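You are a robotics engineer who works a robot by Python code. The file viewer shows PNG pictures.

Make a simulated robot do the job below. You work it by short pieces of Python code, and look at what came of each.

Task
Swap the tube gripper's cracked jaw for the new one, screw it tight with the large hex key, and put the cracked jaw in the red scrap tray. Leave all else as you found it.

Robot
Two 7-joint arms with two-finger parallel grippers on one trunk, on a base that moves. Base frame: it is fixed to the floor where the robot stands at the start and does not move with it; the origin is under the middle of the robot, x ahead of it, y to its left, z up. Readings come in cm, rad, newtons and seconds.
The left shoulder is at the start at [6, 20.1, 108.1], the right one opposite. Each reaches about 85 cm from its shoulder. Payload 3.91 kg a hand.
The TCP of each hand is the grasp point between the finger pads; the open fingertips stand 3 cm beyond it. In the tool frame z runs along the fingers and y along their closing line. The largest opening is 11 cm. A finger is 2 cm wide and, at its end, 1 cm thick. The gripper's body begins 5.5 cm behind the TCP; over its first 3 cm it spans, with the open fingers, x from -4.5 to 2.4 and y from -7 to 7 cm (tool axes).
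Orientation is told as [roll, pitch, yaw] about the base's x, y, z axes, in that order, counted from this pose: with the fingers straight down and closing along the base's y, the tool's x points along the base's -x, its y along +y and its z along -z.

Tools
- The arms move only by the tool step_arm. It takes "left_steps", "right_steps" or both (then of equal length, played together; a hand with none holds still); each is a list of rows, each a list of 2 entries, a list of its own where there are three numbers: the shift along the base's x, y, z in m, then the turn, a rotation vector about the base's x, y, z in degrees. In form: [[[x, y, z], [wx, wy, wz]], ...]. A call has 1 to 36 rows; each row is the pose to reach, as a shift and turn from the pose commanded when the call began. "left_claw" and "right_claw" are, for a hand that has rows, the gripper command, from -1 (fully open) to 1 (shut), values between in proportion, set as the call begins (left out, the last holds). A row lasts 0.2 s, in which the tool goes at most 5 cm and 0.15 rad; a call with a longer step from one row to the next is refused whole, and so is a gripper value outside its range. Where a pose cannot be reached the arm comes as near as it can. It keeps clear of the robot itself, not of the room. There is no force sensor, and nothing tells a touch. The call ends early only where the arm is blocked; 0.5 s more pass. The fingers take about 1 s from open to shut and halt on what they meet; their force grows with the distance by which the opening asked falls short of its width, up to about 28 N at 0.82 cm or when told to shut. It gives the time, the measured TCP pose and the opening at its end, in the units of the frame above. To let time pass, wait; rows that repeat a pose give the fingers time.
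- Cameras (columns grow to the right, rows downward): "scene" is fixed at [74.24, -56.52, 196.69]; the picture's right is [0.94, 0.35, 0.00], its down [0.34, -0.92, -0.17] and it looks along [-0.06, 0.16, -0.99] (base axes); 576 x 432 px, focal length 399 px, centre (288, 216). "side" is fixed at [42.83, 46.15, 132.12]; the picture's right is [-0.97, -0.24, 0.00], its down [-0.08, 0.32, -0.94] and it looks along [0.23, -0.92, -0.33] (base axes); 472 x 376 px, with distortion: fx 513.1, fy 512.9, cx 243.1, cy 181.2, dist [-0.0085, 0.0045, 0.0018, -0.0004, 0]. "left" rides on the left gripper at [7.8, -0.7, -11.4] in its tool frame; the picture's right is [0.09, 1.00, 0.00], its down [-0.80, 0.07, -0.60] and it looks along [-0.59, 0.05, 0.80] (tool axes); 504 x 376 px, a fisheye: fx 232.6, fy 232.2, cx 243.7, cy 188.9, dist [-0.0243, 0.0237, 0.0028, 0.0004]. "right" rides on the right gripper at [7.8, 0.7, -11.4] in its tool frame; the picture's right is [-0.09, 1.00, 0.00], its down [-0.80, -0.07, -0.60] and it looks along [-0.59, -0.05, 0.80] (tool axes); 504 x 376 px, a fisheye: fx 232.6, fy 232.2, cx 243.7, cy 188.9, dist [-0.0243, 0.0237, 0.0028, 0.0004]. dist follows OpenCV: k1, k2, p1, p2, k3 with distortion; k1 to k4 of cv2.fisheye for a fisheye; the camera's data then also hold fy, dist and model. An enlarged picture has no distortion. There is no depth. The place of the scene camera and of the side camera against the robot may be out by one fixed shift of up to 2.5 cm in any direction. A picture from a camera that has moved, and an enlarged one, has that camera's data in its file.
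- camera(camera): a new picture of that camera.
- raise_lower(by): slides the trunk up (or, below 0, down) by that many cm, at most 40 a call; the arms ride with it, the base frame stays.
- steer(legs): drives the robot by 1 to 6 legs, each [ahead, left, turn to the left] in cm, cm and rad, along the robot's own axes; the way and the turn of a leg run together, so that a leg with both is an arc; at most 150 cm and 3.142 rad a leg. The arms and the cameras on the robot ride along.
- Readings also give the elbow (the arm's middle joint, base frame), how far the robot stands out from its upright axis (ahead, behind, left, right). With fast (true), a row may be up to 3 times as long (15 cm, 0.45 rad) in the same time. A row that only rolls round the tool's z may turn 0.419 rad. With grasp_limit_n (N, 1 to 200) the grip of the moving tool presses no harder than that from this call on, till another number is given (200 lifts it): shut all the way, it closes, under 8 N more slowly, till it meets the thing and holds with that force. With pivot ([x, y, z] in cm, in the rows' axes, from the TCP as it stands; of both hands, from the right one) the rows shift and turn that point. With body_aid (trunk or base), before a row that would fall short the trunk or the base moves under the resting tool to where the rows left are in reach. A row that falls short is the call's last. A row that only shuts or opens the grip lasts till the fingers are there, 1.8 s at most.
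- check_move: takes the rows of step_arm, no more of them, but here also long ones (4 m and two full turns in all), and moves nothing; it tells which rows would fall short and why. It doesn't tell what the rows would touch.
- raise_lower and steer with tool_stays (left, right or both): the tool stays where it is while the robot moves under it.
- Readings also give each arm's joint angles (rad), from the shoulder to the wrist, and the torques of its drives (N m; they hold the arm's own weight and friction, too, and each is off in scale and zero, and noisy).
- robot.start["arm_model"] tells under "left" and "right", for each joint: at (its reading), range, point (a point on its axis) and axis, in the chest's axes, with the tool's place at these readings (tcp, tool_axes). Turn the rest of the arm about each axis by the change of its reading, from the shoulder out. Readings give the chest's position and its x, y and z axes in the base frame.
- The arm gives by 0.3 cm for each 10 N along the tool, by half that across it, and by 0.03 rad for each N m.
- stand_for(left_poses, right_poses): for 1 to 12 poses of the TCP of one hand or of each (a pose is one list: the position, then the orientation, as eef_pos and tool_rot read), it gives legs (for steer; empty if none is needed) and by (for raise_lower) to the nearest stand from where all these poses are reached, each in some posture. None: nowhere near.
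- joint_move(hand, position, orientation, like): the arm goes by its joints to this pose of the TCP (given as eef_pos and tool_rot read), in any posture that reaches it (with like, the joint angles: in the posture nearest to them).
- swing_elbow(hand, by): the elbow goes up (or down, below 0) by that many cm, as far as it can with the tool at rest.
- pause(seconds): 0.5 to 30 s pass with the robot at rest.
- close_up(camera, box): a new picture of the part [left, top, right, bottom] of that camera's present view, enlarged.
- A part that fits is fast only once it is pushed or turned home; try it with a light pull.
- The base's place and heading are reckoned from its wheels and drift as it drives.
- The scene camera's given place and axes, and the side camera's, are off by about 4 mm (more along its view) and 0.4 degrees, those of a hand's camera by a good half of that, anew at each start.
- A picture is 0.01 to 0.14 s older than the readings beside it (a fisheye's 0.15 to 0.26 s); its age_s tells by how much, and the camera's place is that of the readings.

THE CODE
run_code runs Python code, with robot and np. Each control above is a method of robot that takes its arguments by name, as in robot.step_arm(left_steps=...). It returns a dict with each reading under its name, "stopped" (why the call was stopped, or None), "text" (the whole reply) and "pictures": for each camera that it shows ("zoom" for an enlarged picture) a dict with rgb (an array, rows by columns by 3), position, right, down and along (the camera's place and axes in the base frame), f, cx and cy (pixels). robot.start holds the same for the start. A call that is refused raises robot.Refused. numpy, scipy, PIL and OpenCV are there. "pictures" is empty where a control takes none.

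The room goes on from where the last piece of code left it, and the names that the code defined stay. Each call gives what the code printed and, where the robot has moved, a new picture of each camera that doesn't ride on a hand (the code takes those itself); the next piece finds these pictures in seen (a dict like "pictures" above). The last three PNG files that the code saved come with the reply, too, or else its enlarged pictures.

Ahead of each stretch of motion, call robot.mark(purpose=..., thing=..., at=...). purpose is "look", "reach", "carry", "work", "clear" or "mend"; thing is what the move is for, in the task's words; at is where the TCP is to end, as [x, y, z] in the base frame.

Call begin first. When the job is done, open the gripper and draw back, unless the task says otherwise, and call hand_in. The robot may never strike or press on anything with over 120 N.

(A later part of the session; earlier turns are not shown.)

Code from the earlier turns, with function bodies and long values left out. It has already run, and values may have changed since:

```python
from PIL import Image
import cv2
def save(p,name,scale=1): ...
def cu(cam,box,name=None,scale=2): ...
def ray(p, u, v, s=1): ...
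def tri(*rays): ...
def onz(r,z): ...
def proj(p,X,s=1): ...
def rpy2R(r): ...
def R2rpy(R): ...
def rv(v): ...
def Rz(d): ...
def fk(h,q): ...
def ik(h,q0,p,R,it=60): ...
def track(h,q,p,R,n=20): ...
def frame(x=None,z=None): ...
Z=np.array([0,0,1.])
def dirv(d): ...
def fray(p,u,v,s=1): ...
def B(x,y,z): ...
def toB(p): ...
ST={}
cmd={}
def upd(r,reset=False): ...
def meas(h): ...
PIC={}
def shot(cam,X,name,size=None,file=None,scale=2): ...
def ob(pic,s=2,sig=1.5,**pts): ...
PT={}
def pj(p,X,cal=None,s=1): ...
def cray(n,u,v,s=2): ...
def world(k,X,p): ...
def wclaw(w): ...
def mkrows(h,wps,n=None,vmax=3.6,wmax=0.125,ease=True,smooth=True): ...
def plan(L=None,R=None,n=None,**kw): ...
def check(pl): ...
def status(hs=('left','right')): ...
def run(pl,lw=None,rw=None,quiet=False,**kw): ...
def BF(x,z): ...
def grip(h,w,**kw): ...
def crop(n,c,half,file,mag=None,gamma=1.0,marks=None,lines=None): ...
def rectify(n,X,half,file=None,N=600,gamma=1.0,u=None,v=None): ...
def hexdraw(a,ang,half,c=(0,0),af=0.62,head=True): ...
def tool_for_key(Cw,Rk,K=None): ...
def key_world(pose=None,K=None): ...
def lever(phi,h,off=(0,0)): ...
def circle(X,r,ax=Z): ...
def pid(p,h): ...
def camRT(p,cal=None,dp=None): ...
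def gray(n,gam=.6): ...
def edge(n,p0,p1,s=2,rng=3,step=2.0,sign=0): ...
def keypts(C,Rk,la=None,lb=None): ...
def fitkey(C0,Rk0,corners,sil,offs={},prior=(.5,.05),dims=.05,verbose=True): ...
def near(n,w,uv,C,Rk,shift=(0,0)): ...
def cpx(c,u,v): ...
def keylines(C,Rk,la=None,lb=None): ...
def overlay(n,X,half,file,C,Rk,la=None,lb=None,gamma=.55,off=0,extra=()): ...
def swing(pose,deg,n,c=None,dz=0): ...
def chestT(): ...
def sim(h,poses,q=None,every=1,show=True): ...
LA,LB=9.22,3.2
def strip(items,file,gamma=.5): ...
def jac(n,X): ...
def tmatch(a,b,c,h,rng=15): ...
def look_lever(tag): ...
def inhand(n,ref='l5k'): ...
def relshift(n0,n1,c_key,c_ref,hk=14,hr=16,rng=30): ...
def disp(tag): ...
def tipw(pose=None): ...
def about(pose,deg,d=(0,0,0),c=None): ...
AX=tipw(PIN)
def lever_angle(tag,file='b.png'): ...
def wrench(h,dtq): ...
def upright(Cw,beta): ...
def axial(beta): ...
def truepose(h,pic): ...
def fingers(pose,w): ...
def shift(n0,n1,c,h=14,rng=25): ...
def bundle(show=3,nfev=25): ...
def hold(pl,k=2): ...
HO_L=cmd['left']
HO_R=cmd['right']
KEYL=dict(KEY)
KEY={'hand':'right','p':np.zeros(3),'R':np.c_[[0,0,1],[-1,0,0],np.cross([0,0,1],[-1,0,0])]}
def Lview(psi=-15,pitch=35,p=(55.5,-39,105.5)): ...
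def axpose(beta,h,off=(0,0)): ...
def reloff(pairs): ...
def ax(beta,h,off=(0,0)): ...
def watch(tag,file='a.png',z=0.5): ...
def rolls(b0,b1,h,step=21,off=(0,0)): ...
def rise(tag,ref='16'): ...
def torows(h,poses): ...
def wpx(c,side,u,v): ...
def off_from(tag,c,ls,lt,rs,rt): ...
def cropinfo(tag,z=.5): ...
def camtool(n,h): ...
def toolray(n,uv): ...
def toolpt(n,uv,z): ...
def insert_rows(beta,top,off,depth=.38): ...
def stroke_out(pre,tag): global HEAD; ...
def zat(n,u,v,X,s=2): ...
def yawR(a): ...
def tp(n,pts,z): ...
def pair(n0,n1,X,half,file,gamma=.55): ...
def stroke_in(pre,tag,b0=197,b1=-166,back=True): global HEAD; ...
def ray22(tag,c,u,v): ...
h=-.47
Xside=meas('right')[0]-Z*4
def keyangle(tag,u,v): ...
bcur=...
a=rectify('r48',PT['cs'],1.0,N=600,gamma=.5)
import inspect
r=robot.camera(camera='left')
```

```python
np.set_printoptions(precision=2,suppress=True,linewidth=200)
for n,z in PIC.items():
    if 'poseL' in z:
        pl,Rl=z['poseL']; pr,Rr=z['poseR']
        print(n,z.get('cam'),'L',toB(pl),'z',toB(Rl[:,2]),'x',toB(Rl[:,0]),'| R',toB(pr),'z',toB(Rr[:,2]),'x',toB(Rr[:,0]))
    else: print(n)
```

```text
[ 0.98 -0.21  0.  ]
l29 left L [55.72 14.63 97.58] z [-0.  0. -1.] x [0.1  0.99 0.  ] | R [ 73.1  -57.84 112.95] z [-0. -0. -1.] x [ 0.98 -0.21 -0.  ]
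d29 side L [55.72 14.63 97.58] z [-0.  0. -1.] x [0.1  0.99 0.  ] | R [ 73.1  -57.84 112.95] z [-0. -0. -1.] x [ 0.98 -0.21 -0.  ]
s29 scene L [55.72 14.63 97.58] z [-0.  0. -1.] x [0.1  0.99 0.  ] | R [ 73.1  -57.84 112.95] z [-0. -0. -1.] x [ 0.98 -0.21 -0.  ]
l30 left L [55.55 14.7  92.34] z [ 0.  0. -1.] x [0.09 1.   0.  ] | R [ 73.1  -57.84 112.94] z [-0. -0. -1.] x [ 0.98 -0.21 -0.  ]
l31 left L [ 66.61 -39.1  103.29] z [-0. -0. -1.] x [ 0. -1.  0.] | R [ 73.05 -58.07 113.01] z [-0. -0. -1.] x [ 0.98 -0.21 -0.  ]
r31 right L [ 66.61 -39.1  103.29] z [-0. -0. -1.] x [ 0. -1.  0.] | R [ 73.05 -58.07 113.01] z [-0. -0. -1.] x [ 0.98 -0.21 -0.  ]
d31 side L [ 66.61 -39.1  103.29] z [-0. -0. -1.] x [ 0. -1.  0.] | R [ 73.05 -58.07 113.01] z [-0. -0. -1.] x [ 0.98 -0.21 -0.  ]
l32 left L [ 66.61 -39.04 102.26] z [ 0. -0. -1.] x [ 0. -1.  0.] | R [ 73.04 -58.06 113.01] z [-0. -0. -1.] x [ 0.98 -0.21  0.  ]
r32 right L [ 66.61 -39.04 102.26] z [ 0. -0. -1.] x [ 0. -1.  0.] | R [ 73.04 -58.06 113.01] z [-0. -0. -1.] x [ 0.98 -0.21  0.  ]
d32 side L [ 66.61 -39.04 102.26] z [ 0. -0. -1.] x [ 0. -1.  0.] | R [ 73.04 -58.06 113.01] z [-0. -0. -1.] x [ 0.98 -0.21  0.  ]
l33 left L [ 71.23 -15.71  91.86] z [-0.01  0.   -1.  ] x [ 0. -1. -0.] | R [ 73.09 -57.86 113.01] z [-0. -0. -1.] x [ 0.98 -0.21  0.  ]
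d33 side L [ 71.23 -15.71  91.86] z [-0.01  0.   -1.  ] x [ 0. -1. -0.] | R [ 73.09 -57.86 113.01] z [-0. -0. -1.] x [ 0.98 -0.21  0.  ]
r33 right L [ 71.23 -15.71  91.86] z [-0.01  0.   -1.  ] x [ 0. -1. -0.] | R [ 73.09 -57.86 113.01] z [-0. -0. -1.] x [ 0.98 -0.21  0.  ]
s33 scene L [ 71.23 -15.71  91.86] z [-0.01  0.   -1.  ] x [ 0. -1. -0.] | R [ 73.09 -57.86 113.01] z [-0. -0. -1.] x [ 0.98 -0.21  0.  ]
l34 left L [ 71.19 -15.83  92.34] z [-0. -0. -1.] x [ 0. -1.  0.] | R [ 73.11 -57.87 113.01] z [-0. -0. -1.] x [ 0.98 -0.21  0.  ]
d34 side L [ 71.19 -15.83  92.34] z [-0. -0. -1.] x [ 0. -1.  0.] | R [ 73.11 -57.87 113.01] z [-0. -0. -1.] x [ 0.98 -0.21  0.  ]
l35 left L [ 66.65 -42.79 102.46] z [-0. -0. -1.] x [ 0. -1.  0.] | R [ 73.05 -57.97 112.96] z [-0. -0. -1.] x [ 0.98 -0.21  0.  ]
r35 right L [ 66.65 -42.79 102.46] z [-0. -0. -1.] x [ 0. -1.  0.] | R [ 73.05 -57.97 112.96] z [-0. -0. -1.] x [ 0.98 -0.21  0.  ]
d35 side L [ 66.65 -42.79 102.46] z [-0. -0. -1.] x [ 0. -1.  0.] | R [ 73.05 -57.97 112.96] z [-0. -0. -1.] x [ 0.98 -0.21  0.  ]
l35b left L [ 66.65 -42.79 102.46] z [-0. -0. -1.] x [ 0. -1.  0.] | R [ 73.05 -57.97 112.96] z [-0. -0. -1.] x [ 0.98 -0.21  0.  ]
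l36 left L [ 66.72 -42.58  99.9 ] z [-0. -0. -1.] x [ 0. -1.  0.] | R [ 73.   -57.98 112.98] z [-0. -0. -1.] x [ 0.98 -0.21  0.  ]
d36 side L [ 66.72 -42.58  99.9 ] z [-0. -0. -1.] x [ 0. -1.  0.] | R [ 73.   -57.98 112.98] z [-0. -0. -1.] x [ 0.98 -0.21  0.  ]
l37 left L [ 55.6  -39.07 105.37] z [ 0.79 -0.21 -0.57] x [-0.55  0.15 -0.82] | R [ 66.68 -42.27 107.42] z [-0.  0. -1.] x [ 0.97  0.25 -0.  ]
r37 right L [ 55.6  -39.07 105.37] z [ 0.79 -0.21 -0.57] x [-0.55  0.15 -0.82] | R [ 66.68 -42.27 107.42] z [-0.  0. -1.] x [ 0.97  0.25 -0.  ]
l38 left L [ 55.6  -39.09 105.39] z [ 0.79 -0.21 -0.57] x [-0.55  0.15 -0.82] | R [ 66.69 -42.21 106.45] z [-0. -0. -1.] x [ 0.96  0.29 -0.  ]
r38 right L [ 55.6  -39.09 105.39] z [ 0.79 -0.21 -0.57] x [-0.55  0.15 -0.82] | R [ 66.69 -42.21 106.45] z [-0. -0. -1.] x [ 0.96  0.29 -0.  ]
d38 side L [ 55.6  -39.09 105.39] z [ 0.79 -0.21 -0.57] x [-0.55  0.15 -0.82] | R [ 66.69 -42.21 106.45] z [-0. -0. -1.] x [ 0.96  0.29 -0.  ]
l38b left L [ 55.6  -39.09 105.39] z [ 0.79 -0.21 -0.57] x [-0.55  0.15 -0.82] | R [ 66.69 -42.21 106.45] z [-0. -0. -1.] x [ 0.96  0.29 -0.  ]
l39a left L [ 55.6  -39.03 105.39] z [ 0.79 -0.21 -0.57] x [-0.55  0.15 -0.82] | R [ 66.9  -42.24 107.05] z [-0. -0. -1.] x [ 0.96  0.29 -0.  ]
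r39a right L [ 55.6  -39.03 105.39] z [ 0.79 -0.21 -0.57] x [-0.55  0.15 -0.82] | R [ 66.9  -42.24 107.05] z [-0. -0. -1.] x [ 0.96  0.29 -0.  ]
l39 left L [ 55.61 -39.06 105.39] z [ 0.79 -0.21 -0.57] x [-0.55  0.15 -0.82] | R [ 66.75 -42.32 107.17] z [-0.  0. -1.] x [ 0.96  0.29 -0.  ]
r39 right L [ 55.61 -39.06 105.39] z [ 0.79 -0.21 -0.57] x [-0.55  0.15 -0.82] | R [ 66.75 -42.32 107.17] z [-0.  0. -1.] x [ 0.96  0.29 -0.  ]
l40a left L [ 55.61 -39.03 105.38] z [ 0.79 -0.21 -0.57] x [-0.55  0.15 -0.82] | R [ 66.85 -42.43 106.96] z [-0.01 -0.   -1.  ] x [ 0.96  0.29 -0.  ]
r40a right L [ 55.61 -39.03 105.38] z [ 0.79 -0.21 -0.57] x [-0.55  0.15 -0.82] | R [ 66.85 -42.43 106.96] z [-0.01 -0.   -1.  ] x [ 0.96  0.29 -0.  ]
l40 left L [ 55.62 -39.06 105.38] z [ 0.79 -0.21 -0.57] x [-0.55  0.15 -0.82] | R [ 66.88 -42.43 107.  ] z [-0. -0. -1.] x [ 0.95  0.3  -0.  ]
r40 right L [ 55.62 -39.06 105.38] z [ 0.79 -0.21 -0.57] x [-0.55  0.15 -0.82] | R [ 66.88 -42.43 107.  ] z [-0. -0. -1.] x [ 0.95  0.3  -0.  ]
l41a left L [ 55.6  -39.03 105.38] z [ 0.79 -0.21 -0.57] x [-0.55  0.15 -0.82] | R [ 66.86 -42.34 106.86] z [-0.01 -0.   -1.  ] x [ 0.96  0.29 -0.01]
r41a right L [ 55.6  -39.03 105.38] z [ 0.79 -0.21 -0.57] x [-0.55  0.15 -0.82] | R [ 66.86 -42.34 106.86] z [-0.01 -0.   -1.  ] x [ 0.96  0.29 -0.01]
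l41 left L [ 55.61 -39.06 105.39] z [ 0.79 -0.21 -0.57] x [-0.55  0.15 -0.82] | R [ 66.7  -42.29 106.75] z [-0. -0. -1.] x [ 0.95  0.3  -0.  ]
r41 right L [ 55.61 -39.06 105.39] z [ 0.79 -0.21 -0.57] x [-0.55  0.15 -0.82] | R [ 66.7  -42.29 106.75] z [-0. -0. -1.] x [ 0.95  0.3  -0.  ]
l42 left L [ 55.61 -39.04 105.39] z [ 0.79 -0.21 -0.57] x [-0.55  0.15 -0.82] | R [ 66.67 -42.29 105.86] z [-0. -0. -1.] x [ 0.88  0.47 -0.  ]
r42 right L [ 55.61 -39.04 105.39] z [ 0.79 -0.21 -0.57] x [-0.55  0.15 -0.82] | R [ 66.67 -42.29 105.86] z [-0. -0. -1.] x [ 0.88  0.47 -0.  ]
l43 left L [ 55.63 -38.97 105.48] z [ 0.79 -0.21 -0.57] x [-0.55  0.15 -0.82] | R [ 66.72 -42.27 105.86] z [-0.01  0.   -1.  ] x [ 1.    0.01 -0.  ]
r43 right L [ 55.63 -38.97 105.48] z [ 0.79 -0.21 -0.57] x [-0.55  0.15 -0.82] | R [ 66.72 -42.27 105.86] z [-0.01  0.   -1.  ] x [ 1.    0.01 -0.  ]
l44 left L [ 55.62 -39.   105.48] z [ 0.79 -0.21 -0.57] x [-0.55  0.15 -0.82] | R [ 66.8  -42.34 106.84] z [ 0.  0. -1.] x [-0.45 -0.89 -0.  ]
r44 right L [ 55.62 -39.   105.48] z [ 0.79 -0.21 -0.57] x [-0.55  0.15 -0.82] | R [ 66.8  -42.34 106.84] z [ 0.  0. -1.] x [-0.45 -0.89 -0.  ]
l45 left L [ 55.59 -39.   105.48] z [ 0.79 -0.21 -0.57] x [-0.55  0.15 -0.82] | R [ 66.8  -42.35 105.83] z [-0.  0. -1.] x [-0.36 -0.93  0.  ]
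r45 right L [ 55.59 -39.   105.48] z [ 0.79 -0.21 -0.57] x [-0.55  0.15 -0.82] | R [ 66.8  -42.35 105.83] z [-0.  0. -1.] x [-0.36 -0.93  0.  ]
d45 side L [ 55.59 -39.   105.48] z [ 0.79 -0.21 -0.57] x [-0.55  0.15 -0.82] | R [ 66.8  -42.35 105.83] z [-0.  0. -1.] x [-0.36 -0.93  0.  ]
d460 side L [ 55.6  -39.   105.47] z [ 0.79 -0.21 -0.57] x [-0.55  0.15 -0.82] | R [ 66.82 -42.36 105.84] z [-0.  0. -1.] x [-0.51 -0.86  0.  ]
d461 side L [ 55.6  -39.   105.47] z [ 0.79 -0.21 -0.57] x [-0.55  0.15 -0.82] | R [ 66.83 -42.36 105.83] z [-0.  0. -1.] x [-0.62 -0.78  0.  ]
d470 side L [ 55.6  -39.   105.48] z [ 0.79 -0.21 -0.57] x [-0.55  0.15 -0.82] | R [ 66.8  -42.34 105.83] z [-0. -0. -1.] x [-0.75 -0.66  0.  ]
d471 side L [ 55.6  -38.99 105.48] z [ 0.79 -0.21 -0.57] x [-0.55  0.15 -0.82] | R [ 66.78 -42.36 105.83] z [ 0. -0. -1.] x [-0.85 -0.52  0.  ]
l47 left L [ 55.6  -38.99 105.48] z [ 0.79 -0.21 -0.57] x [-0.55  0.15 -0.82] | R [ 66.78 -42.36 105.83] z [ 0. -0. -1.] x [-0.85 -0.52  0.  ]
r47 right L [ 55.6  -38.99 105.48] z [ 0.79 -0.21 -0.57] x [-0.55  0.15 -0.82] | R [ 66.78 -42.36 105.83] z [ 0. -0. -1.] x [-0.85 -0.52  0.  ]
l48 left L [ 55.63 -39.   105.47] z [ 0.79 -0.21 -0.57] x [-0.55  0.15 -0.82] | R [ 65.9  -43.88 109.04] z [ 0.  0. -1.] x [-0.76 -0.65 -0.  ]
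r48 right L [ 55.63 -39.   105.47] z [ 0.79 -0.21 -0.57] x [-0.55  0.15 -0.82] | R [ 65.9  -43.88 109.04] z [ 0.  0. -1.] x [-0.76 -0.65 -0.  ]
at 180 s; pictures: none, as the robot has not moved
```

```python
for n,z in list(PIC.items()):
    if n=='l24' or n=='l25': break
    if 'poseL' in z:
        pl,Rl=z['poseL']; pr,Rr=z['poseR']
        print(n,z.get('cam'),z['rgb'].shape[:2],round(z['f']),'L',toB(pl),'z',toB(Rl[:,2]),'x',toB(Rl[:,0]),'| R',toB(pr),toB(Rr[:,2]),toB(Rr[:,0]))
    else: print(n)
```

```text
107.  ] [ 0. -0. -1.] [-1. -0. -0.]
s5 scene (432, 576) 2396 L [ 62.26 -47.31 102.19] z [ 0.77 -0.39 -0.5 ] x [-0.45 -0.9  -0.  ] | R [ 75.06 -61.9  107.  ] [ 0. -0. -1.] [-1. -0. -0.]
d5 side (376, 472) 3075 L [ 62.26 -47.31 102.19] z [ 0.77 -0.39 -0.5 ] x [-0.45 -0.9  -0.  ] | R [ 75.06 -61.9  107.  ] [ 0. -0. -1.] [-1. -0. -0.]
l5k left (504, 504) 823 L [ 62.26 -47.31 102.19] z [ 0.77 -0.39 -0.5 ] x [-0.45 -0.9  -0.  ] | R [ 75.06 -61.9  107.  ] [ 0. -0. -1.] [-1. -0. -0.]
r6 right (504, 504) 339 L [ 62.02 -47.37 101.71] z [ 0.77 -0.38 -0.5 ] x [-0.45 -0.9  -0.  ] | R [ 75.06 -61.9  106.95] [ 0. -0. -1.] [-1. -0. -0.]
s6 scene (432, 576) 2396 L [ 62.02 -47.37 101.71] z [ 0.77 -0.38 -0.5 ] x [-0.45 -0.9  -0.  ] | R [ 75.06 -61.9  106.95] [ 0. -0. -1.] [-1. -0. -0.]
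r7 right (504, 504) 339 L [ 61.93 -47.4  101.33] z [ 0.78 -0.38 -0.5 ] x [-0.45 -0.89 -0.  ] | R [ 75.06 -61.89 106.96] [ 0. -0. -1.] [-1. -0. -0.]
s7 scene (432, 576) 2396 L [ 61.93 -47.4  101.33] z [ 0.78 -0.38 -0.5 ] x [-0.45 -0.89 -0.  ] | R [ 75.06 -61.89 106.96] [ 0. -0. -1.] [-1. -0. -0.]
l7k left (504, 504) 826 L [ 61.93 -47.4  101.33] z [ 0.78 -0.38 -0.5 ] x [-0.45 -0.89 -0.  ] | R [ 75.06 -61.89 106.96] [ 0. -0. -1.] [-1. -0. -0.]
r8 right (504, 504) 339 L [ 62.09 -47.38 100.96] z [ 0.77 -0.38 -0.5 ] x [-0.45 -0.9  -0.  ] | R [ 75.06 -61.88 106.96] [ 0. -0. -1.] [-1. -0. -0.]
s8 scene (432, 576) 2396 L [ 62.09 -47.38 100.96] z [ 0.77 -0.38 -0.5 ] x [-0.45 -0.9  -0.  ] | R [ 75.06 -61.88 106.96] [ 0. -0. -1.] [-1. -0. -0.]
l8k left (504, 504) 828 L [ 62.09 -47.38 100.96] z [ 0.77 -0.38 -0.5 ] x [-0.45 -0.9  -0.  ] | R [ 75.06 -61.88 106.96] [ 0. -0. -1.] [-1. -0. -0.]
r9 right (504, 504) 339 L [ 63.01 -48.25 101.04] z [ 0.83 -0.23 -0.5 ] x [-0.27 -0.96 -0.  ] | R [ 75.07 -61.87 106.97] [ 0. -0. -1.] [-1. -0. -0.]
s9 scene (432, 576) 2396 L [ 63.01 -48.25 101.04] z [ 0.83 -0.23 -0.5 ] x [-0.27 -0.96 -0.  ] | R [ 75.07 -61.87 106.97] [ 0. -0. -1.] [-1. -0. -0.]
l9k left (504, 504) 826 L [ 63.01 -48.25 101.04] z [ 0.83 -0.23 -0.5 ] x [-0.27 -0.96 -0.  ] | R [ 75.07 -61.87 106.97] [ 0. -0. -1.] [-1. -0. -0.]
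r10 right (504, 504) 340 L [ 64.3  -48.9  100.82] z [ 0.86 -0.05 -0.5 ] x [-0.06 -1.   -0.01] | R [ 75.08 -61.88 106.96] [ 0. -0. -1.] [-1. -0. -0.]
s10 scene (432, 576) 2396 L [ 64.3  -48.9  100.82] z [ 0.86 -0.05 -0.5 ] x [-0.06 -1.   -0.01] | R [ 75.08 -61.88 106.96] [ 0. -0. -1.] [-1. -0. -0.]
l10k left (504, 504) 825 L [ 64.3  -48.9  100.82] z [ 0.86 -0.05 -0.5 ] x [-0.06 -1.   -0.01] | R [ 75.08 -61.88 106.96] [ 0. -0. -1.] [-1. -0. -0.]
s11 scene (432, 576) 2396 L [ 62.38 -49.55 103.55] z [ 0.86 -0.11 -0.5 ] x [-0.13 -0.99 -0.  ] | R [ 75.06 -61.91 106.96] [ 0. -0. -1.] [-1. -0. -0.]
r11 right (504, 504) 339 L [ 62.38 -49.55 103.55] z [ 0.86 -0.11 -0.5 ] x [-0.13 -0.99 -0.  ] | R [ 75.06 -61.91 106.96] [ 0. -0. -1.] [-1. -0. -0.]
r12 right (504, 504) 1089 L [ 62.19 -46.83 108.42] z [ 0.94 -0.34 -0.  ] x [-0.    0.01 -1.  ] | R [ 64.07 -47.61 119.78] [ 0.  0. -1.] [-0.77 -0.64 -0.  ]
d12 side (376, 472) 2413 L [ 62.19 -46.83 108.42] z [ 0.94 -0.34 -0.  ] x [-0.    0.01 -1.  ] | R [ 64.07 -47.61 119.78] [ 0.  0. -1.] [-0.77 -0.64 -0.  ]
s12 scene (432, 576) 2396 L [ 62.19 -46.83 108.42] z [ 0.94 -0.34 -0.  ] x [-0.    0.01 -1.  ] | R [ 64.07 -47.61 119.78] [ 0.  0. -1.] [-0.77 -0.64 -0.  ]
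l12k left (504, 504) 825 L [ 62.19 -46.83 108.42] z [ 0.94 -0.34 -0.  ] x [-0.    0.01 -1.  ] | R [ 64.07 -47.61 119.78] [ 0.  0. -1.] [-0.77 -0.64 -0.  ]
r13 right (504, 504) 1088 L [ 62.18 -46.85 108.43] z [ 0.94 -0.34 -0.  ] x [-0.  0. -1.] | R [ 64.11 -47.65 119.8 ] [ 0.  0. -1.] [-0.77 -0.64 -0.  ]
d13 side (376, 472) 2413 L [ 62.18 -46.85 108.43] z [ 0.94 -0.34 -0.  ] x [-0.  0. -1.] | R [ 64.11 -47.65 119.8 ] [ 0.  0. -1.] [-0.77 -0.64 -0.  ]
s13 scene (432, 576) 2396 L [ 62.18 -46.85 108.43] z [ 0.94 -0.34 -0.  ] x [-0.  0. -1.] | R [ 64.11 -47.65 119.8 ] [ 0.  0. -1.] [-0.77 -0.64 -0.  ]
r14 right (504, 504) 1107 L [ 62.16 -46.83 108.43] z [ 0.94 -0.34  0.  ] x [ 0. -0. -1.] | R [ 64.18 -47.63 115.06] [-0.01  0.   -1.  ] [-0.77 -0.64  0.01]
d14 side (376, 472) 2417 L [ 62.16 -46.83 108.43] z [ 0.94 -0.34  0.  ] x [ 0. -0. -1.] | R [ 64.18 -47.63 115.06] [-0.01  0.   -1.  ] [-0.77 -0.64  0.01]
r15 right (504, 504) 1248 L [ 55.62 -38.98 105.4 ] z [ 0.79 -0.21 -0.57] x [-0.55  0.15 -0.82] | R [ 66.55 -42.35 107.38] [-0.01  0.   -1.  ] [0.14 0.99 0.  ]
l15 left (504, 504) 1206 L [ 55.62 -38.98 105.4 ] z [ 0.79 -0.21 -0.57] x [-0.55  0.15 -0.82] | R [ 66.55 -42.35 107.38] [-0.01  0.   -1.  ] [0.14 0.99 0.  ]
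d15 side (376, 472) 3075 L [ 55.62 -38.98 105.4 ] z [ 0.79 -0.21 -0.57] x [-0.55  0.15 -0.82] | R [ 66.55 -42.35 107.38] [-0.01  0.   -1.  ] [0.14 0.99 0.  ]
l16 left (504, 504) 1203 L [ 55.61 -38.99 105.4 ] z [ 0.79 -0.21 -0.57] x [-0.55  0.15 -0.82] | R [ 66.56 -42.18 105.85] [-0.  0. -1.] [0.14 0.99 0.  ]
r16 right (504, 504) 1266 L [ 55.61 -38.99 105.4 ] z [ 0.79 -0.21 -0.57] x [-0.55  0.15 -0.82] | R [ 66.56 -42.18 105.85] [-0.  0. -1.] [0.14 0.99 0.  ]
l17 left (504, 504) 1205 L [ 55.62 -39.   105.4 ] z [ 0.79 -0.21 -0.57] x [-0.55  0.15 -0.82] | R [ 66.61 -42.19 105.88] [-0.01 -0.   -1.  ] [-0.99  0.13  0.01]
r17 right (504, 504) 1270 L [ 55.62 -39.   105.4 ] z [ 0.79 -0.21 -0.57] x [-0.55  0.15 -0.82] | R [ 66.61 -42.19 105.88] [-0.01 -0.   -1.  ] [-0.99  0.13  0.01]
l18 left (504, 504) 1205 L [ 55.61 -39.02 105.4 ] z [ 0.79 -0.21 -0.57] x [-0.55  0.15 -0.82] | R [ 66.69 -42.21 106.02] [-0.01 -0.   -1.  ] [ 1.   -0.07 -0.01]
r18 right (504, 504) 1265 L [ 55.61 -39.02 105.4 ] z [ 0.79 -0.21 -0.57] x [-0.55  0.15 -0.82] | R [ 66.69 -42.21 106.02] [-0.01 -0.   -1.  ] [ 1.   -0.07 -0.01]
l19 left (504, 504) 1203 L [ 55.61 -38.97 105.4 ] z [ 0.79 -0.21 -0.57] x [-0.55  0.15 -0.82] | R [ 66.79 -42.17 106.74] [-0. -0. -1.] [ 0.96  0.29 -0.  ]
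r19 right (504, 504) 1253 L [ 55.61 -38.97 105.4 ] z [ 0.79 -0.21 -0.57] x [-0.55  0.15 -0.82] | R [ 66.79 -42.17 106.74] [-0. -0. -1.] [ 0.96  0.29 -0.  ]
d19 side (376, 472) 3074 L [ 55.61 -38.97 105.4 ] z [ 0.79 -0.21 -0.57] x [-0.55  0.15 -0.82] | R [ 66.79 -42.17 106.74] [-0. -0. -1.] [ 0.96  0.29 -0.  ]
l20 left (504, 504) 1203 L [ 55.62 -38.98 105.4 ] z [ 0.79 -0.21 -0.57] x [-0.55  0.15 -0.82] | R [ 66.66 -42.35 105.93] [-0.  0. -1.] [ 0.96  0.29 -0.  ]
r20 right (504, 504) 1265 L [ 55.62 -38.98 105.4 ] z [ 0.79 -0.21 -0.57] x [-0.55  0.15 -0.82] | R [ 66.66 -42.35 105.93] [-0.  0. -1.] [ 0.96  0.29 -0.  ]
l21 left (504, 504) 1203 L [ 55.62 -38.97 105.4 ] z [ 0.79 -0.21 -0.57] x [-0.55  0.15 -0.82] | R [ 66.83 -42.29 106.81] [-0.  0. -1.] [ 0.96  0.29 -0.  ]
r21 right (504, 504) 1251 L [ 55.62 -38.97 105.4 ] z [ 0.79 -0.21 -0.57] x [-0.55  0.15 -0.82] | R [ 66.83 -42.29 106.81] [-0.  0. -1.] [ 0.96  0.29 -0.  ]
l22 left (504, 504) 1203 L [ 55.61 -38.97 105.4 ] z [ 0.79 -0.21 -0.57] x [-0.55  0.15 -0.82] | R [ 66.7  -42.34 107.02] [-0. -0. -1.] [ 0.96  0.29 -0.  ]
r22 right (504, 504) 1249 L [ 55.61 -38.97 105.4 ] z [ 0.79 -0.21 -0.57] x [-0.55  0.15 -0.82] | R [ 66.7  -42.34 107.02] [-0. -0. -1.] [ 0.96  0.29 -0.  ]
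l23a left (504, 504) 1205 L [ 55.62 -39.01 105.4 ] z [ 0.79 -0.21 -0.57] x [-0.55  0.15 -0.82] | R [ 66.79 -42.34 107.23] [ 0. -0. -1.] [0.96 0.29 0.  ]
r23a right (504, 504) 1251 L [ 55.62 -39.01 105.4 ] z [ 0.79 -0.21 -0.57] x [-0.55  0.15 -0.82] | R [ 66.79 -42.34 107.23] [ 0. -0. -1.] [0.96 0.29 0.  ]
l23 left (504, 504) 1203 L [ 55.61 -38.97 105.41] z [ 0.79 -0.21 -0.57] x [-0.55  0.15 -0.82] | R [ 66.61 -42.25 107.28] [-0. -0. -1.] [ 0.96  0.29 -0.  ]
r23 right (504, 504) 1248 L [ 55.61 -38.97 105.41] z [ 0.79 -0.21 -0.57] x [-0.55  0.15 -0.82] | R [ 66.61 -42.25 107.28] [-0. -0. -1.] [ 0.96  0.29 -0.  ]
l24a left (504, 504) 1205 L [ 55.62 -39.01 105.4 ] z [ 0.79 -0.21 -0.57] x [-0.55  0.15 -0.82] | R [ 66.76 -42.44 107.15] [-0. -0. -1.] [ 0.96  0.3  -0.  ]
r24a right (504, 504) 1244 L [ 55.62 -39.01 105.4 ] z [ 0.79 -0.21 -0.57] x [-0.55  0.15 -0.82] | R [ 66.76 -42.44 107.15] [-0. -0. -1.] [ 0.96  0.3  -0.  ]
at 180 s; pictures: none, as the robot has not moved
```

```python
preHL=(HO_L[0]-3*HO_L[1][:,2],HO_L[1])
rl=mkrows('left',[preHL,HO_L],n=9); rr=mkrows('right',[HO_R],n=5); rr+= [rr[-1]]*4
plHO=hold({'left':rl,'right':rr},2)
check(plHO)
q=sim('left',rl,every=4)
Ksave=KEY; KEY=KEYL
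csave=dict(cmd); cmd['left']=HO_L
rows=mkrows('left',[lever(-137,4,(-1,-2.5)),lever(-137,.8)])
print(len(rows)); q=sim('left',rows,q=q,every=3)
for ph in(-137,-150,-165,-172,-140,-110,-100,-95):
    cmd['left']=rows[-1]; rows=mkrows('left',[lever(ph,0)],ease=False); print(ph,toB(rows[-1][0])); q=sim('left',rows,q=q,every=99)
cmd.update(csave); KEY=Ksave
print(toB(AX),toB(PT['cs']),toB(tipw.__call__(cmd['right'])))
```

```text
every row is in reach
0 [-0.47  0.81  0.78  2.09 -1.9   1.26  2.07] 0.0 elbow [ 45.89  -9.59 133.92]
4 [-0.6   0.95  0.62  2.06 -2.33  1.46  2.28] 0.0 elbow [ 46.86 -14.89 131.98]
8 [-0.63  1.05  0.5   1.92 -2.58  1.49  2.33] 0.0 elbow [ 48.   -17.57 129.77]
16
0 [-0.62  1.05  0.52  1.92 -2.57  1.48  2.34] 0.0 elbow [ 48.13 -17.33 129.73]
3 [-0.53  1.04  0.66  1.91 -2.46  1.39  2.5 ] 0.0 elbow [ 49.29 -15.18 129.31]
6 [-0.42  1.04  0.8   1.92 -2.36  1.27  2.67] 0.0 elbow [ 50.73 -12.42 128.39]
9 [-0.29  1.05  0.94  1.92 -2.29  1.13  2.84] 0.0 elbow [ 52.35  -9.39 126.69]
12 [-0.13  1.14  1.09  1.94 -2.28  1.02  2.98] 0.0 elbow [ 54.59  -6.08 122.85]
15 [ 0.04  1.27  1.16  2.   -2.39  1.02  2.98] 0.0 elbow [ 56.48  -2.61 116.95]
-137 [ 60.58 -45.41 101.34]
0 [ 0.05  1.3   1.16  2.   -2.42  1.03  2.98] 0.0 elbow [ 56.73  -2.65 116.  ]
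-150 [ 60.04 -43.97 101.34]
0 [ 0.12  1.27  1.16  2.02 -2.38  0.88  2.88] 0.0 elbow [ 56.27  -0.23 116.1 ]
1 [ 0.18  1.24  1.16  2.02 -2.32  0.72  2.76] 0.0 elbow [ 55.61   1.89 116.59]
-165 [ 59.83 -42.2  101.34]
0 [ 0.21  1.2   1.13  2.01 -2.23  0.58  2.64] 0.0 elbow [ 54.92   3.26 117.47]
2 [ 0.2   1.04  0.98  1.97 -1.93  0.24  2.34] 0.0 elbow [ 52.74   4.23 122.1 ]
-172 [ 59.89 -41.38 101.34]
0 [-0.1   0.8   0.48  1.92 -1.89 -0.25  2.43] 0.0 elbow [ 48.22  -1.26 131.12]
-140 [ 60.43 -45.09 101.34]
0 [ 0.22  1.06  1.01  1.96 -1.85  0.26  2.23] 0.0 elbow [ 52.97   4.64 121.26]
4 [ 0.09  1.32  1.19  2.01 -2.41  0.98  2.9 ] 0.0 elbow [ 56.78  -1.45 114.95]
-110 [ 62.65 -47.83 101.34]
0 [ 0.03  1.35  1.19  1.99 -2.44  1.12  2.98] 0.0 elbow [ 57.16  -3.59 114.59]
4 [-0.15  1.71  1.41  1.78 -2.67  1.7   2.98] 0.0 elbow [ 57.31 -13.35 105.35]
-100 [ 63.67 -48.43 101.34]
0 [-0.19  1.76  1.45  1.72 -2.73  1.78  2.98] 0.0 elbow [ 56.8  -15.2  104.19]
1 [-0.23  1.81  1.49  1.65 -2.79  1.84  2.98] 0.0 elbow [ 56.17 -16.99 103.23]
-95 [ 64.21 -48.67 101.34]
0 [-0.28  1.84  1.53  1.58 -2.84  1.9   2.98] 0.007 elbow [ 55.52 -18.63 102.58]
[ 66.37 -42.45  96.69] [ 66.64 -42.31  97.07] [ 68.31 -41.8  109.02]
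at 180 s; pictures: scene, side
```

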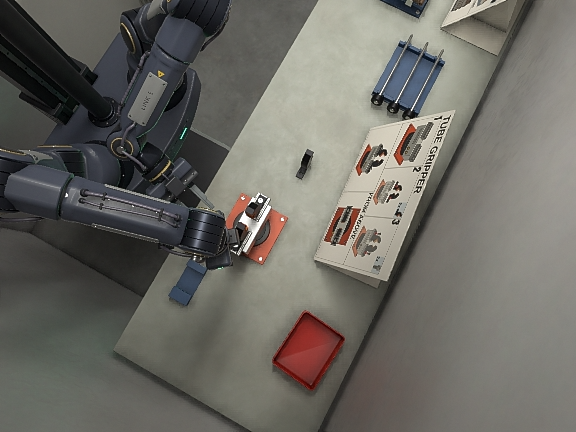

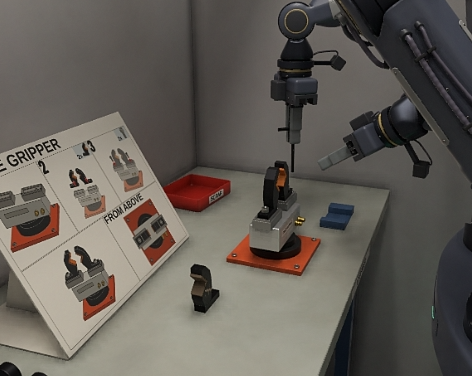

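```python
robot.mark(purpose='reach',thing='large hex key, passed from the right hand to the left',at=[float(v) for v in HO_L[0]])
run(plHO)
Cw_,Rk_=key_world(cmd['left'],KEYL)
pL,RL=meas('left')
shot('left',pL+RL@np.array([2.0,0,2.15]),'l50k',136)
shot('side',Cw_-[0,0,4],'d50',100,'b.png')
shot('right',Cw_-[0,0,4],'r50',100)
print(PIC['l50k']['f'],PIC['l50k']['cx'],PIC['l50k']['cy'],PIC['l12k']['f'],PIC['l12k']['cx'],PIC['l12k']['cy'])
def side2(n1,n2,file,g=.55,mag=2):
    ims=[cv2.resize((255*(PIC[n]['rgb']/255.)**g).astype(np.uint8),None,fx=mag,fy=mag,interpolation=cv2.INTER_CUBIC) for n in(n1,n2)]
    Image.fromarray(np.hstack(ims)).save(file)
side2('l12k','l50k','a.png')
```

```text
left B [ 62.01 -46.71 108.31] err [ 0.04  0.05 -0.14] rot err deg [0.09 0.05 0.33] w 3.37
   q [-0.63  1.05  0.5   1.92 -2.58  1.49  2.33] tq [ -3.69 -15.14   2.74  -4.56  -0.81   0.94   0.07] elbow [ 47.56 -17.8  129.77]
right B [ 64.26 -47.52 115.16] err [0.11 0.01 0.1 ] rot err deg [-0.02 -0.17  0.14] w 0.54
   q [-0.49  0.33 -0.34  1.46 -0.24  1.44 -0.49] tq [-4.08 -7.27  1.53 -6.69 -0.04  0.09 -0.02] elbow [ 33.81 -53.61 139.88]
   t 182.5 chest [ 14.37 -29.83 108.11] stopped None
752.4 242.3 449.1 825.2 258.9 362.9
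at 183 s; pictures: scene, side, b.png
```

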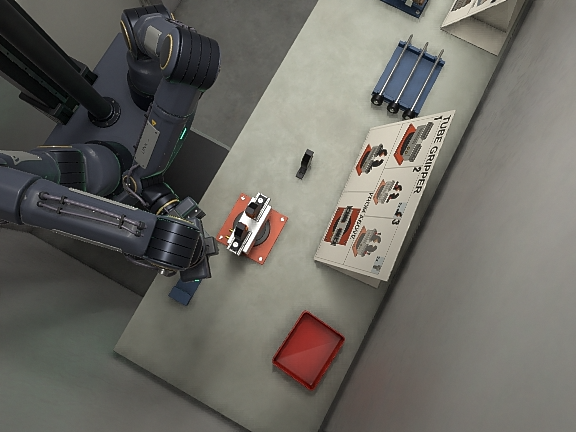

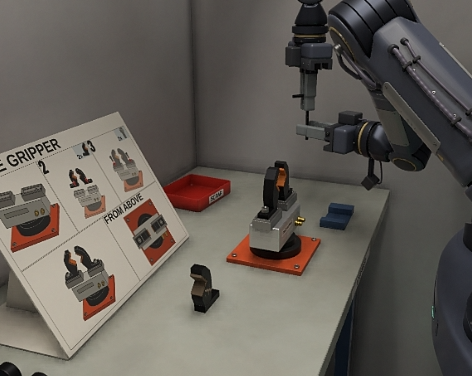

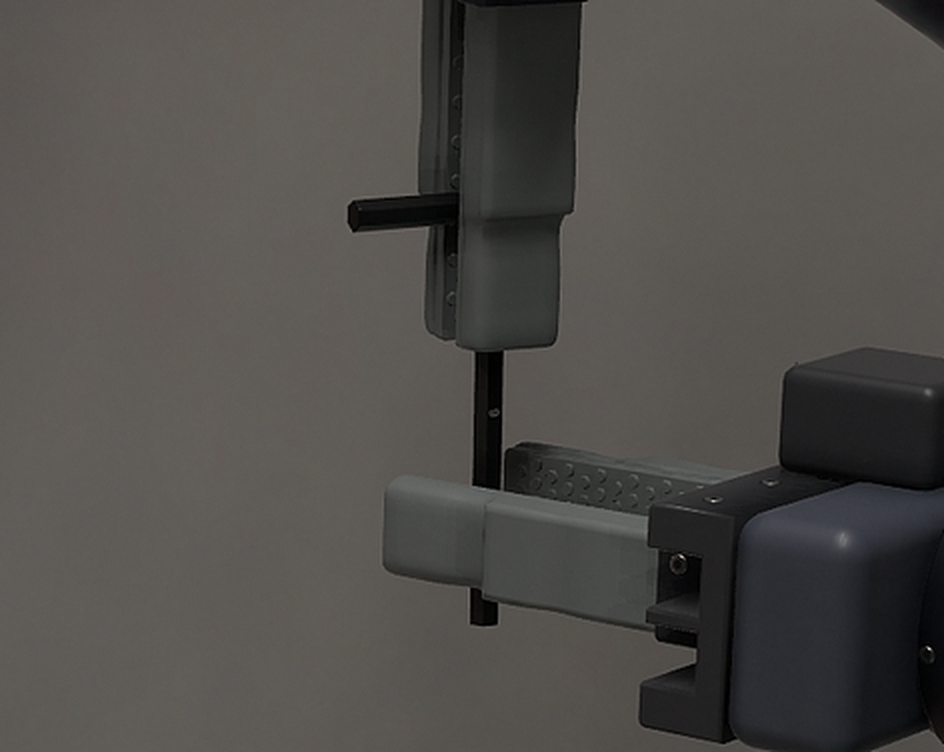

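```python
def rewarp(n,ref):
    a=PIC[n];b=PIC[ref]; s=b['f']/a['f']
    M=np.array([[s,0,b['cx']-.5-s*(a['cx']-.5)],[0,s,b['cy']-.5-s*(a['cy']-.5)]])
    z=dict(a); z['rgb']=cv2.warpAffine(a['rgb'],M,b['rgb'].shape[1::-1],flags=cv2.INTER_CUBIC); z['f']=b['f']; z['cx']=b['cx']; z['cy']=b['cy']; PIC[n]=z
shot('left',pL+RL@np.array([0.5,0,2.15]),'l50k',150); rewarp('l50k','l12k')
side2('l12k','l50k','a.png')
side2('d14','d50','c.png',g=.7)
for n in('l12k','l50k'): print(n,PIC[n]['f'],PIC[n]['cx'],PIC[n]['cy'])
```

```text
l12k 825.2 258.9 362.9
l50k 825.2 258.9 362.9
at 183 s; pictures: c.png
```

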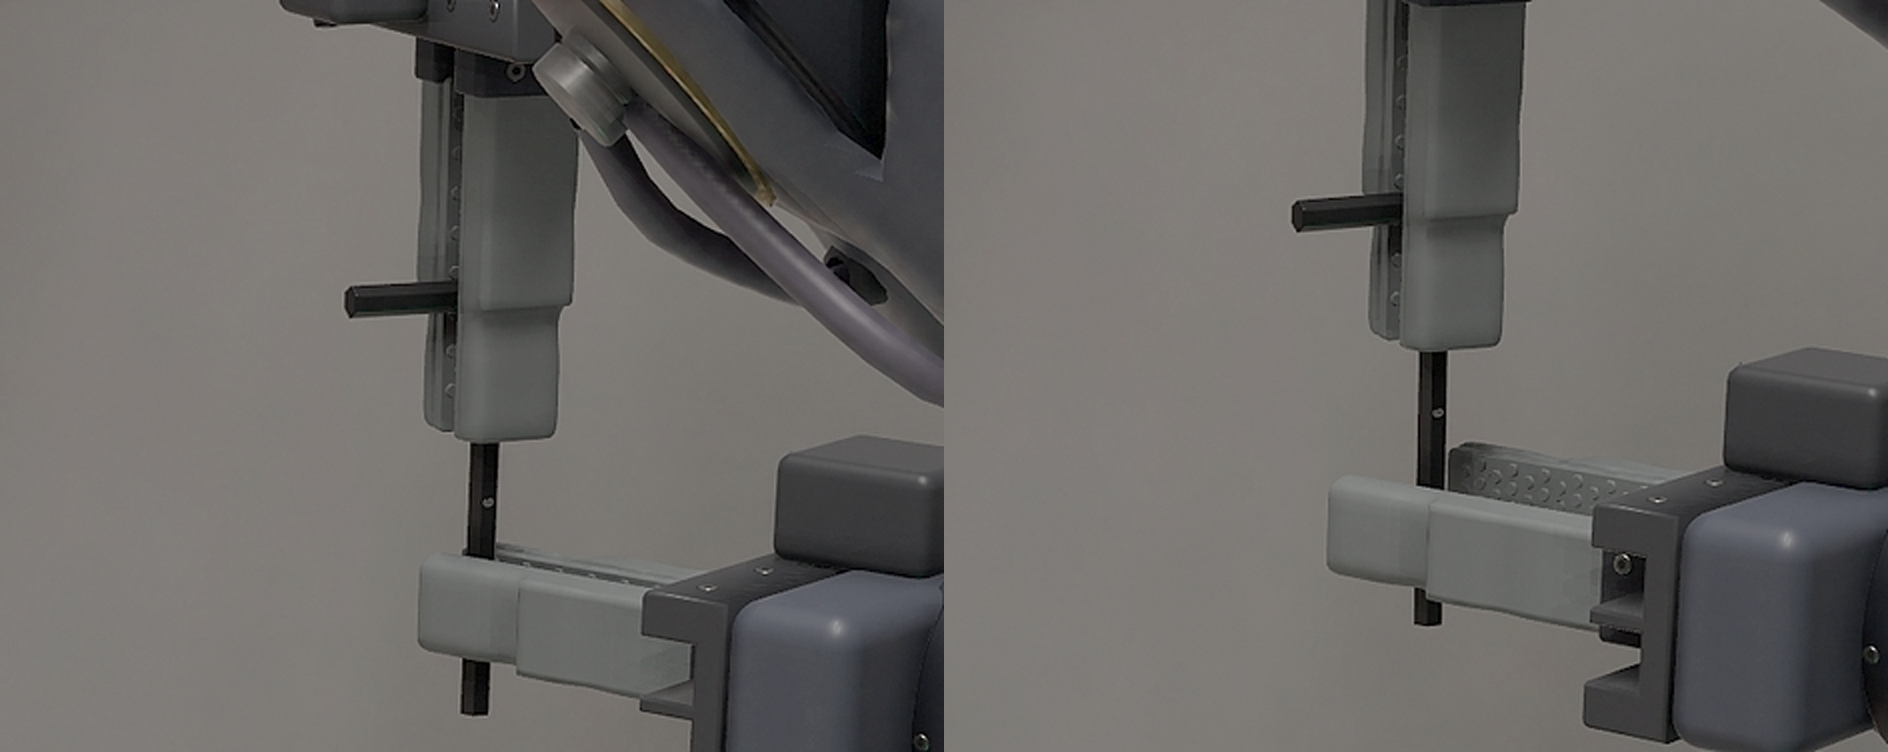

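```python
side2('l12k','l50k','h1.png')
```

```text
at 183 s; pictures: none, as the robot has not moved
```

```python
import os
print(os.getcwd(),[f for f in os.listdir('.') if f.endswith('png')])
im=Image.open('h1.png'); print(im.size); im.resize((1600,800),Image.LANCZOS).save('a.png')
```

```text
/workdir/runs/start0 ['a.png', 'h1.png', 'c.png', 'x.png', 'b.png']
(2016, 1008)
at 183 s; pictures: a.png
```

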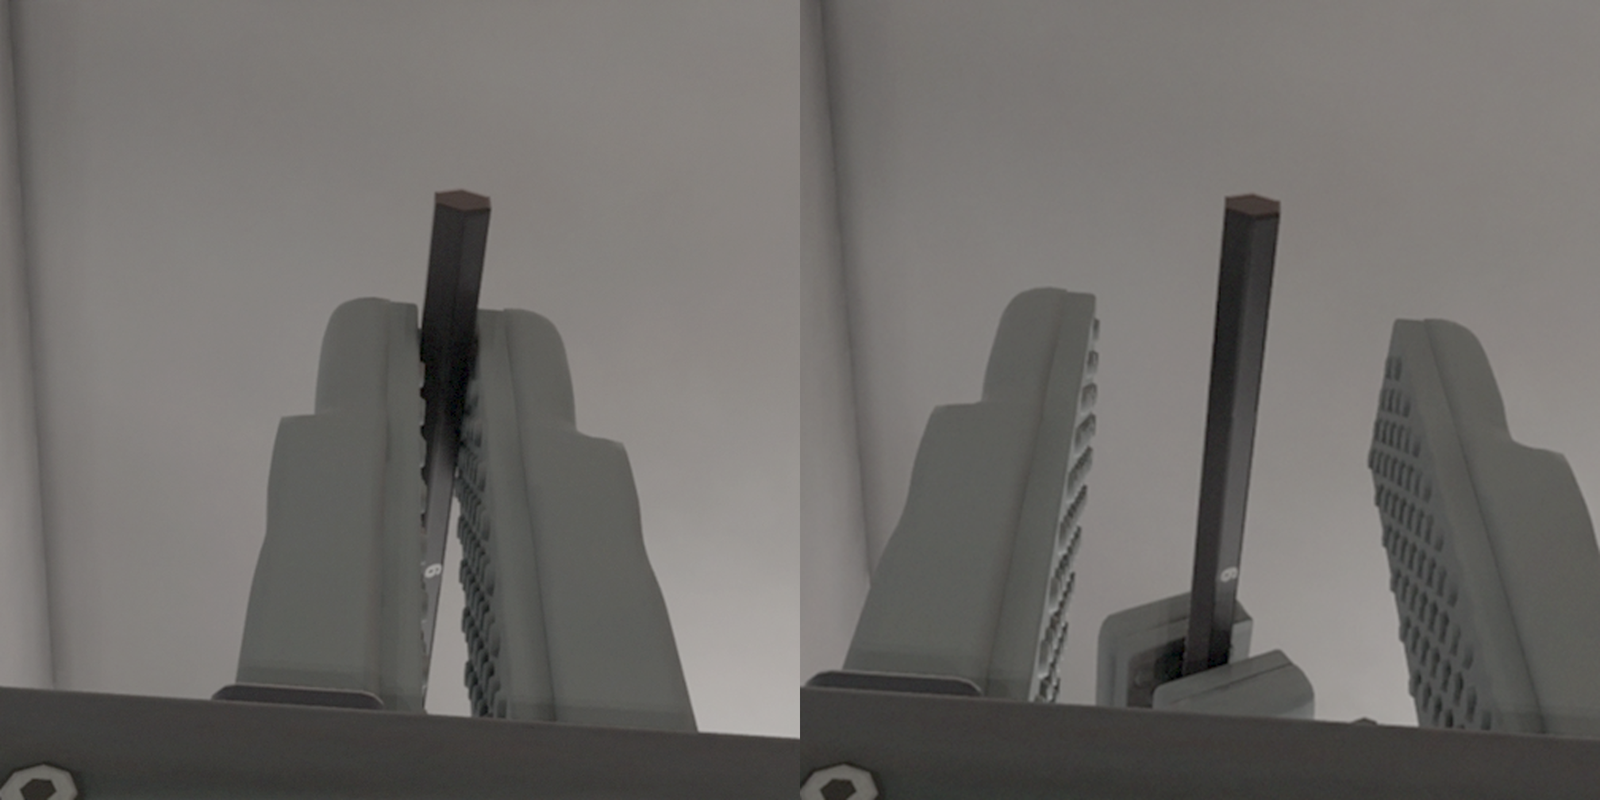

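```python
grip('left',0)
shot('left',pL+RL@np.array([0.5,0,2.15]),'l51k',150); rewarp('l51k','l12k')
inhand('l51k','l12k')
KEYL2=dict(KEYL); KEYL2['p']=np.array([-6.78,0,2.15]); KEY=KEYL2
def boxd(P,lo,hi):
    P=np.array([toB(p) for p in P]); return np.linalg.norm(np.maximum(np.maximum(np.array(lo)-P,P-np.array(hi)),0),axis=1).min()
def handpts(pose,w=1):
    p,R=pose
    pts=[(x,y,z) for x in(-1,1) for y in(-w/2-1.5,w/2+1.5) for z in(-5,-2,1,3)]
    pts+=[(x,y,z) for x in(-4.5,-1,2.4) for y in np.linspace(-7,7,8) for z in(-5.5,-8.5,-12)]
    pts+=[(7.8+x,y,-11.4+z) for x in(-2.5,2.5) for y in(-3,3) for z in(-2.5,2)]
    return p+np.array(pts)@R.T
def kpts(pose,K=None):
    C,Rk=key_world(pose,K); return np.array([C+t*Rk[:,0] for t in np.linspace(0,LA,8)]+[C+t*Rk[:,1] for t in np.linspace(0,LB,5)])
JAWS=([65.6,-40.95,94],[67.7,-31,103.4]); HOUS=([62,-44,85],[71,-27,95.2])
OFFL=(-.1,0)
rl=mkrows('left',[lever(-137,4,(-1,-2.5)),lever(-137,.75,OFFL)])
for i,P in enumerate(rl): print(i,toB(P[0]),'key-jaws',round(boxd(kpts(P),*JAWS),2),'hand-jaws',round(boxd(handpts(P),*JAWS),2),'hand-housing',round(boxd(handpts(P),*HOUS),2))
for ph in(-150,-163): P=lever(ph,-.4); print(ph,round(boxd(handpts(P),*JAWS),2),round(boxd(handpts(P),*HOUS),2))
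```

```text
left B [ 62.18 -46.89 108.34] err [ 0.2  -0.13 -0.11] rot err deg [-0.02  0.22  0.33] w 0.49
   q [-0.63  1.05  0.5   1.92 -2.58  1.49  2.33] tq [ -3.73 -14.7    3.31  -4.23  -0.95   0.96  -0.01] elbow [ 47.56 -17.8  129.77]
   t 183.5 chest [ 14.37 -29.83 108.11] stopped None
mark shift px [0.98 4.31] 0.93
0 [ 61.91 -46.8  108.37] key-jaws 7.31 hand-jaws 6.19 hand-housing 8.72
1 [ 61.77 -46.87 108.2 ] key-jaws 7.5 hand-jaws 6.15 hand-housing 9.5
2 [ 61.57 -46.97 107.96] key-jaws 7.82 hand-jaws 6.11 hand-housing 10.29
3 [ 61.37 -47.07 107.72] key-jaws 8.13 hand-jaws 6.16 hand-housing 9.99
4 [ 61.18 -47.17 107.48] key-jaws 8.27 hand-jaws 6.33 hand-housing 9.81
5 [ 60.98 -47.27 107.24] key-jaws 7.49 hand-jaws 6.21 hand-housing 9.74
6 [ 60.78 -47.38 106.99] key-jaws 6.37 hand-jaws 6.19 hand-housing 9.55
7 [ 60.58 -47.48 106.75] key-jaws 5.28 hand-jaws 6.3 hand-housing 9.28
8 [ 60.38 -47.58 106.51] key-jaws 4.28 hand-jaws 6.54 hand-housing 9.09
9 [ 60.18 -47.68 106.27] key-jaws 3.49 hand-jaws 6.88 hand-housing 8.97
10 [ 59.98 -47.78 106.03] key-jaws 3.08 hand-jaws 7.2 hand-housing 8.9
11 [ 59.78 -47.88 105.79] key-jaws 3.19 hand-jaws 7.47 hand-housing 8.61
12 [ 59.64 -47.85 105.39] key-jaws 3.37 hand-jaws 7.43 hand-housing 8.2
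13 [ 59.81 -47.1  104.19] key-jaws 2.79 hand-jaws 6.75 hand-housing 6.78
14 [ 60.06 -46.26 102.99] key-jaws 2.05 hand-jaws 6.02 hand-housing 5.33
15 [ 60.31 -45.57 102.09] key-jaws 1.36 hand-jaws 5.42 hand-housing 4.2
-150 4.16 2.74
-163 3.15 2.48
at 184 s; pictures: scene, side, 424_zoom.png
```

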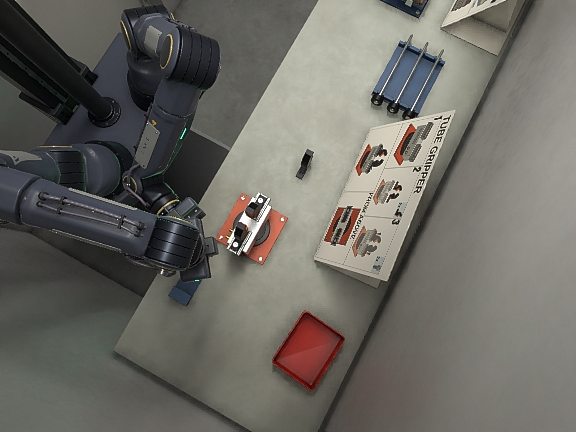

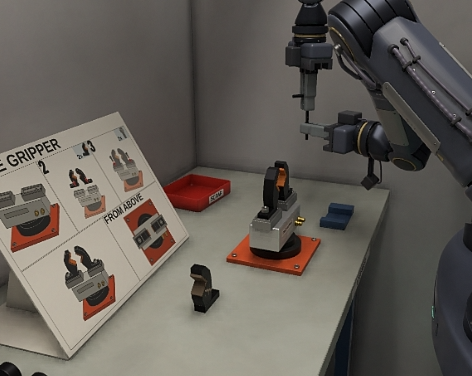

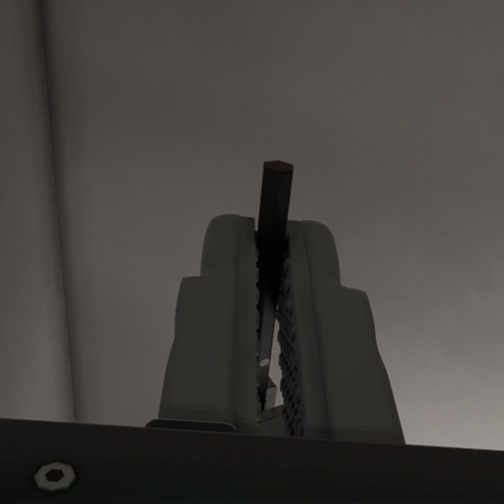

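```python
RV=(B(75,-61.85,107),BF([-1,0,0],-Z))
robot.mark(purpose='clear',thing='large hex key, let go by the right hand',at=[float(v) for v in RV[0]])
grip('right',3.4,quiet=True); print(ST['right_width'],ST['left_width'])
rr=mkrows('right',[(HO_R[0]+[0,0,5],HO_R[1]),(B(70,-55,119.5),axial(25)),RV],n=15)
rl=[cmd['left']]*3+mkrows('left',[lever(-137,4,(-1,-2.5)),lever(-137,.75,OFFL)])
rr+=[rr[-1]]*(len(rl)-len(rr))
pl=hold({'left':rl,'right':rr},2)
t=robot.check_move(**{k+'_steps':torows(k,p) for k,p in pl.items()})['text']; print(t)
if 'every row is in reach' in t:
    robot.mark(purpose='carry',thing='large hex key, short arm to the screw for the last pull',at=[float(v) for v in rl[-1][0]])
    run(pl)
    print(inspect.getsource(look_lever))
```

```text
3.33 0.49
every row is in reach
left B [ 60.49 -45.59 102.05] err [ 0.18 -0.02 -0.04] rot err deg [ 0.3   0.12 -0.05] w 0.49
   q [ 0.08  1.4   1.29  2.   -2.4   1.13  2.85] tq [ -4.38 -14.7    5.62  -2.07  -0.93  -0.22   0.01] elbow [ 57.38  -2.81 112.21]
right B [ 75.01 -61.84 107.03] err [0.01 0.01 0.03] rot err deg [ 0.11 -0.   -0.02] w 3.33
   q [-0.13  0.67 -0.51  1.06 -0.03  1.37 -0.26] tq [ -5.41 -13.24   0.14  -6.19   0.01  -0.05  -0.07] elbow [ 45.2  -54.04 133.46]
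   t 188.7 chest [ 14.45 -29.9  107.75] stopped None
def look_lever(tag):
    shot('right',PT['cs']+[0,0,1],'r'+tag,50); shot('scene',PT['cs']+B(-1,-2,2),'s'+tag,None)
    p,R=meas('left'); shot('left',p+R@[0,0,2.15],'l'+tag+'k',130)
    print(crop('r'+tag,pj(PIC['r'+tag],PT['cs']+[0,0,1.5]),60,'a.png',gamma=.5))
at 189 s; pictures: scene, side
```

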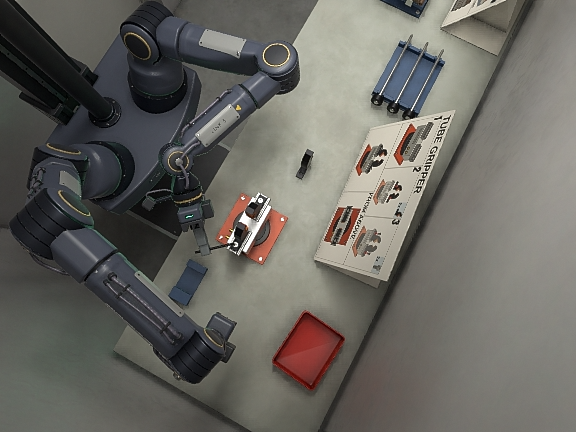

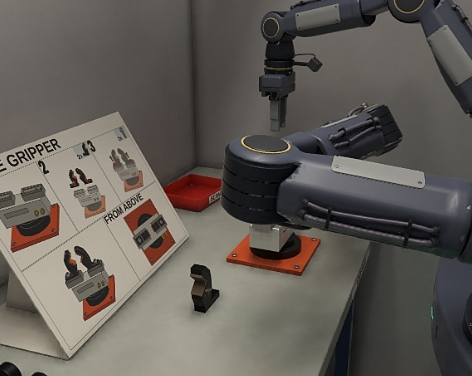

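```python
def look2(tag):
    shot('right',PT['cs']+[0,0,1],'r'+tag,50); shot('scene',PT['cs']+B(-1,-2,2),'s'+tag,None)
    p,R=meas('left'); shot('left',p+R@[0.5,0,2.15],'l'+tag+'k',150); rewarp('l'+tag+'k','l12k'); inhand('l'+tag+'k','l12k')
def multi(names,X,half,file,g=.5,W=1800):
    ims=[];info=[]
    for n in names:
        c=pj(PIC[n],X); x0,y0=int(c[0]-half),int(c[1]-half); m=min(int(W/len(names)/(2*half)),int(960/(2*half)))
        a=np.asarray(Image.fromarray(PIC[n]['rgb']).crop((x0,y0,x0+2*half,y0+2*half)).resize((2*half*m,)*2,Image.BICUBIC))
        ims.append((255*(a/255.)**g).astype(np.uint8)); info.append((x0,y0,m))
    Image.fromarray(np.hstack(ims)).save(file); return info
look2('52')
print(multi(['r8','r52'],PT['cs']+[0,0,1.2],60,'a.png'))
print(multi(['s8','s52'],PT['cs']+B(-1,-1,2),90,'b.png',g=.7))
print(jac('r52',PT['cs']),jac('s52',PT['cs']),pj(PIC['r52'],PT['cs']),pj(PIC['r8'],PT['cs']))
print(toB(tipw(meas('left'))-PT['cs']))
```

```text
mark shift px [-0.38  3.91] 0.85
[(156, 350, 7), (150, 348, 7)]
[(200, 121, 5), (202, 117, 5)]
[[-13.78  23.32  21.3 ]
 [ 29.66  -2.67  -3.35]] [[ 20.94  11.89  -3.1 ]
 [ 11.4  -21.14  -2.3 ]] [183.24 412.68] [189.99 414.58]
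[ 0.08 -0.01  0.71]
at 189 s; pictures: a.png, b.png
```

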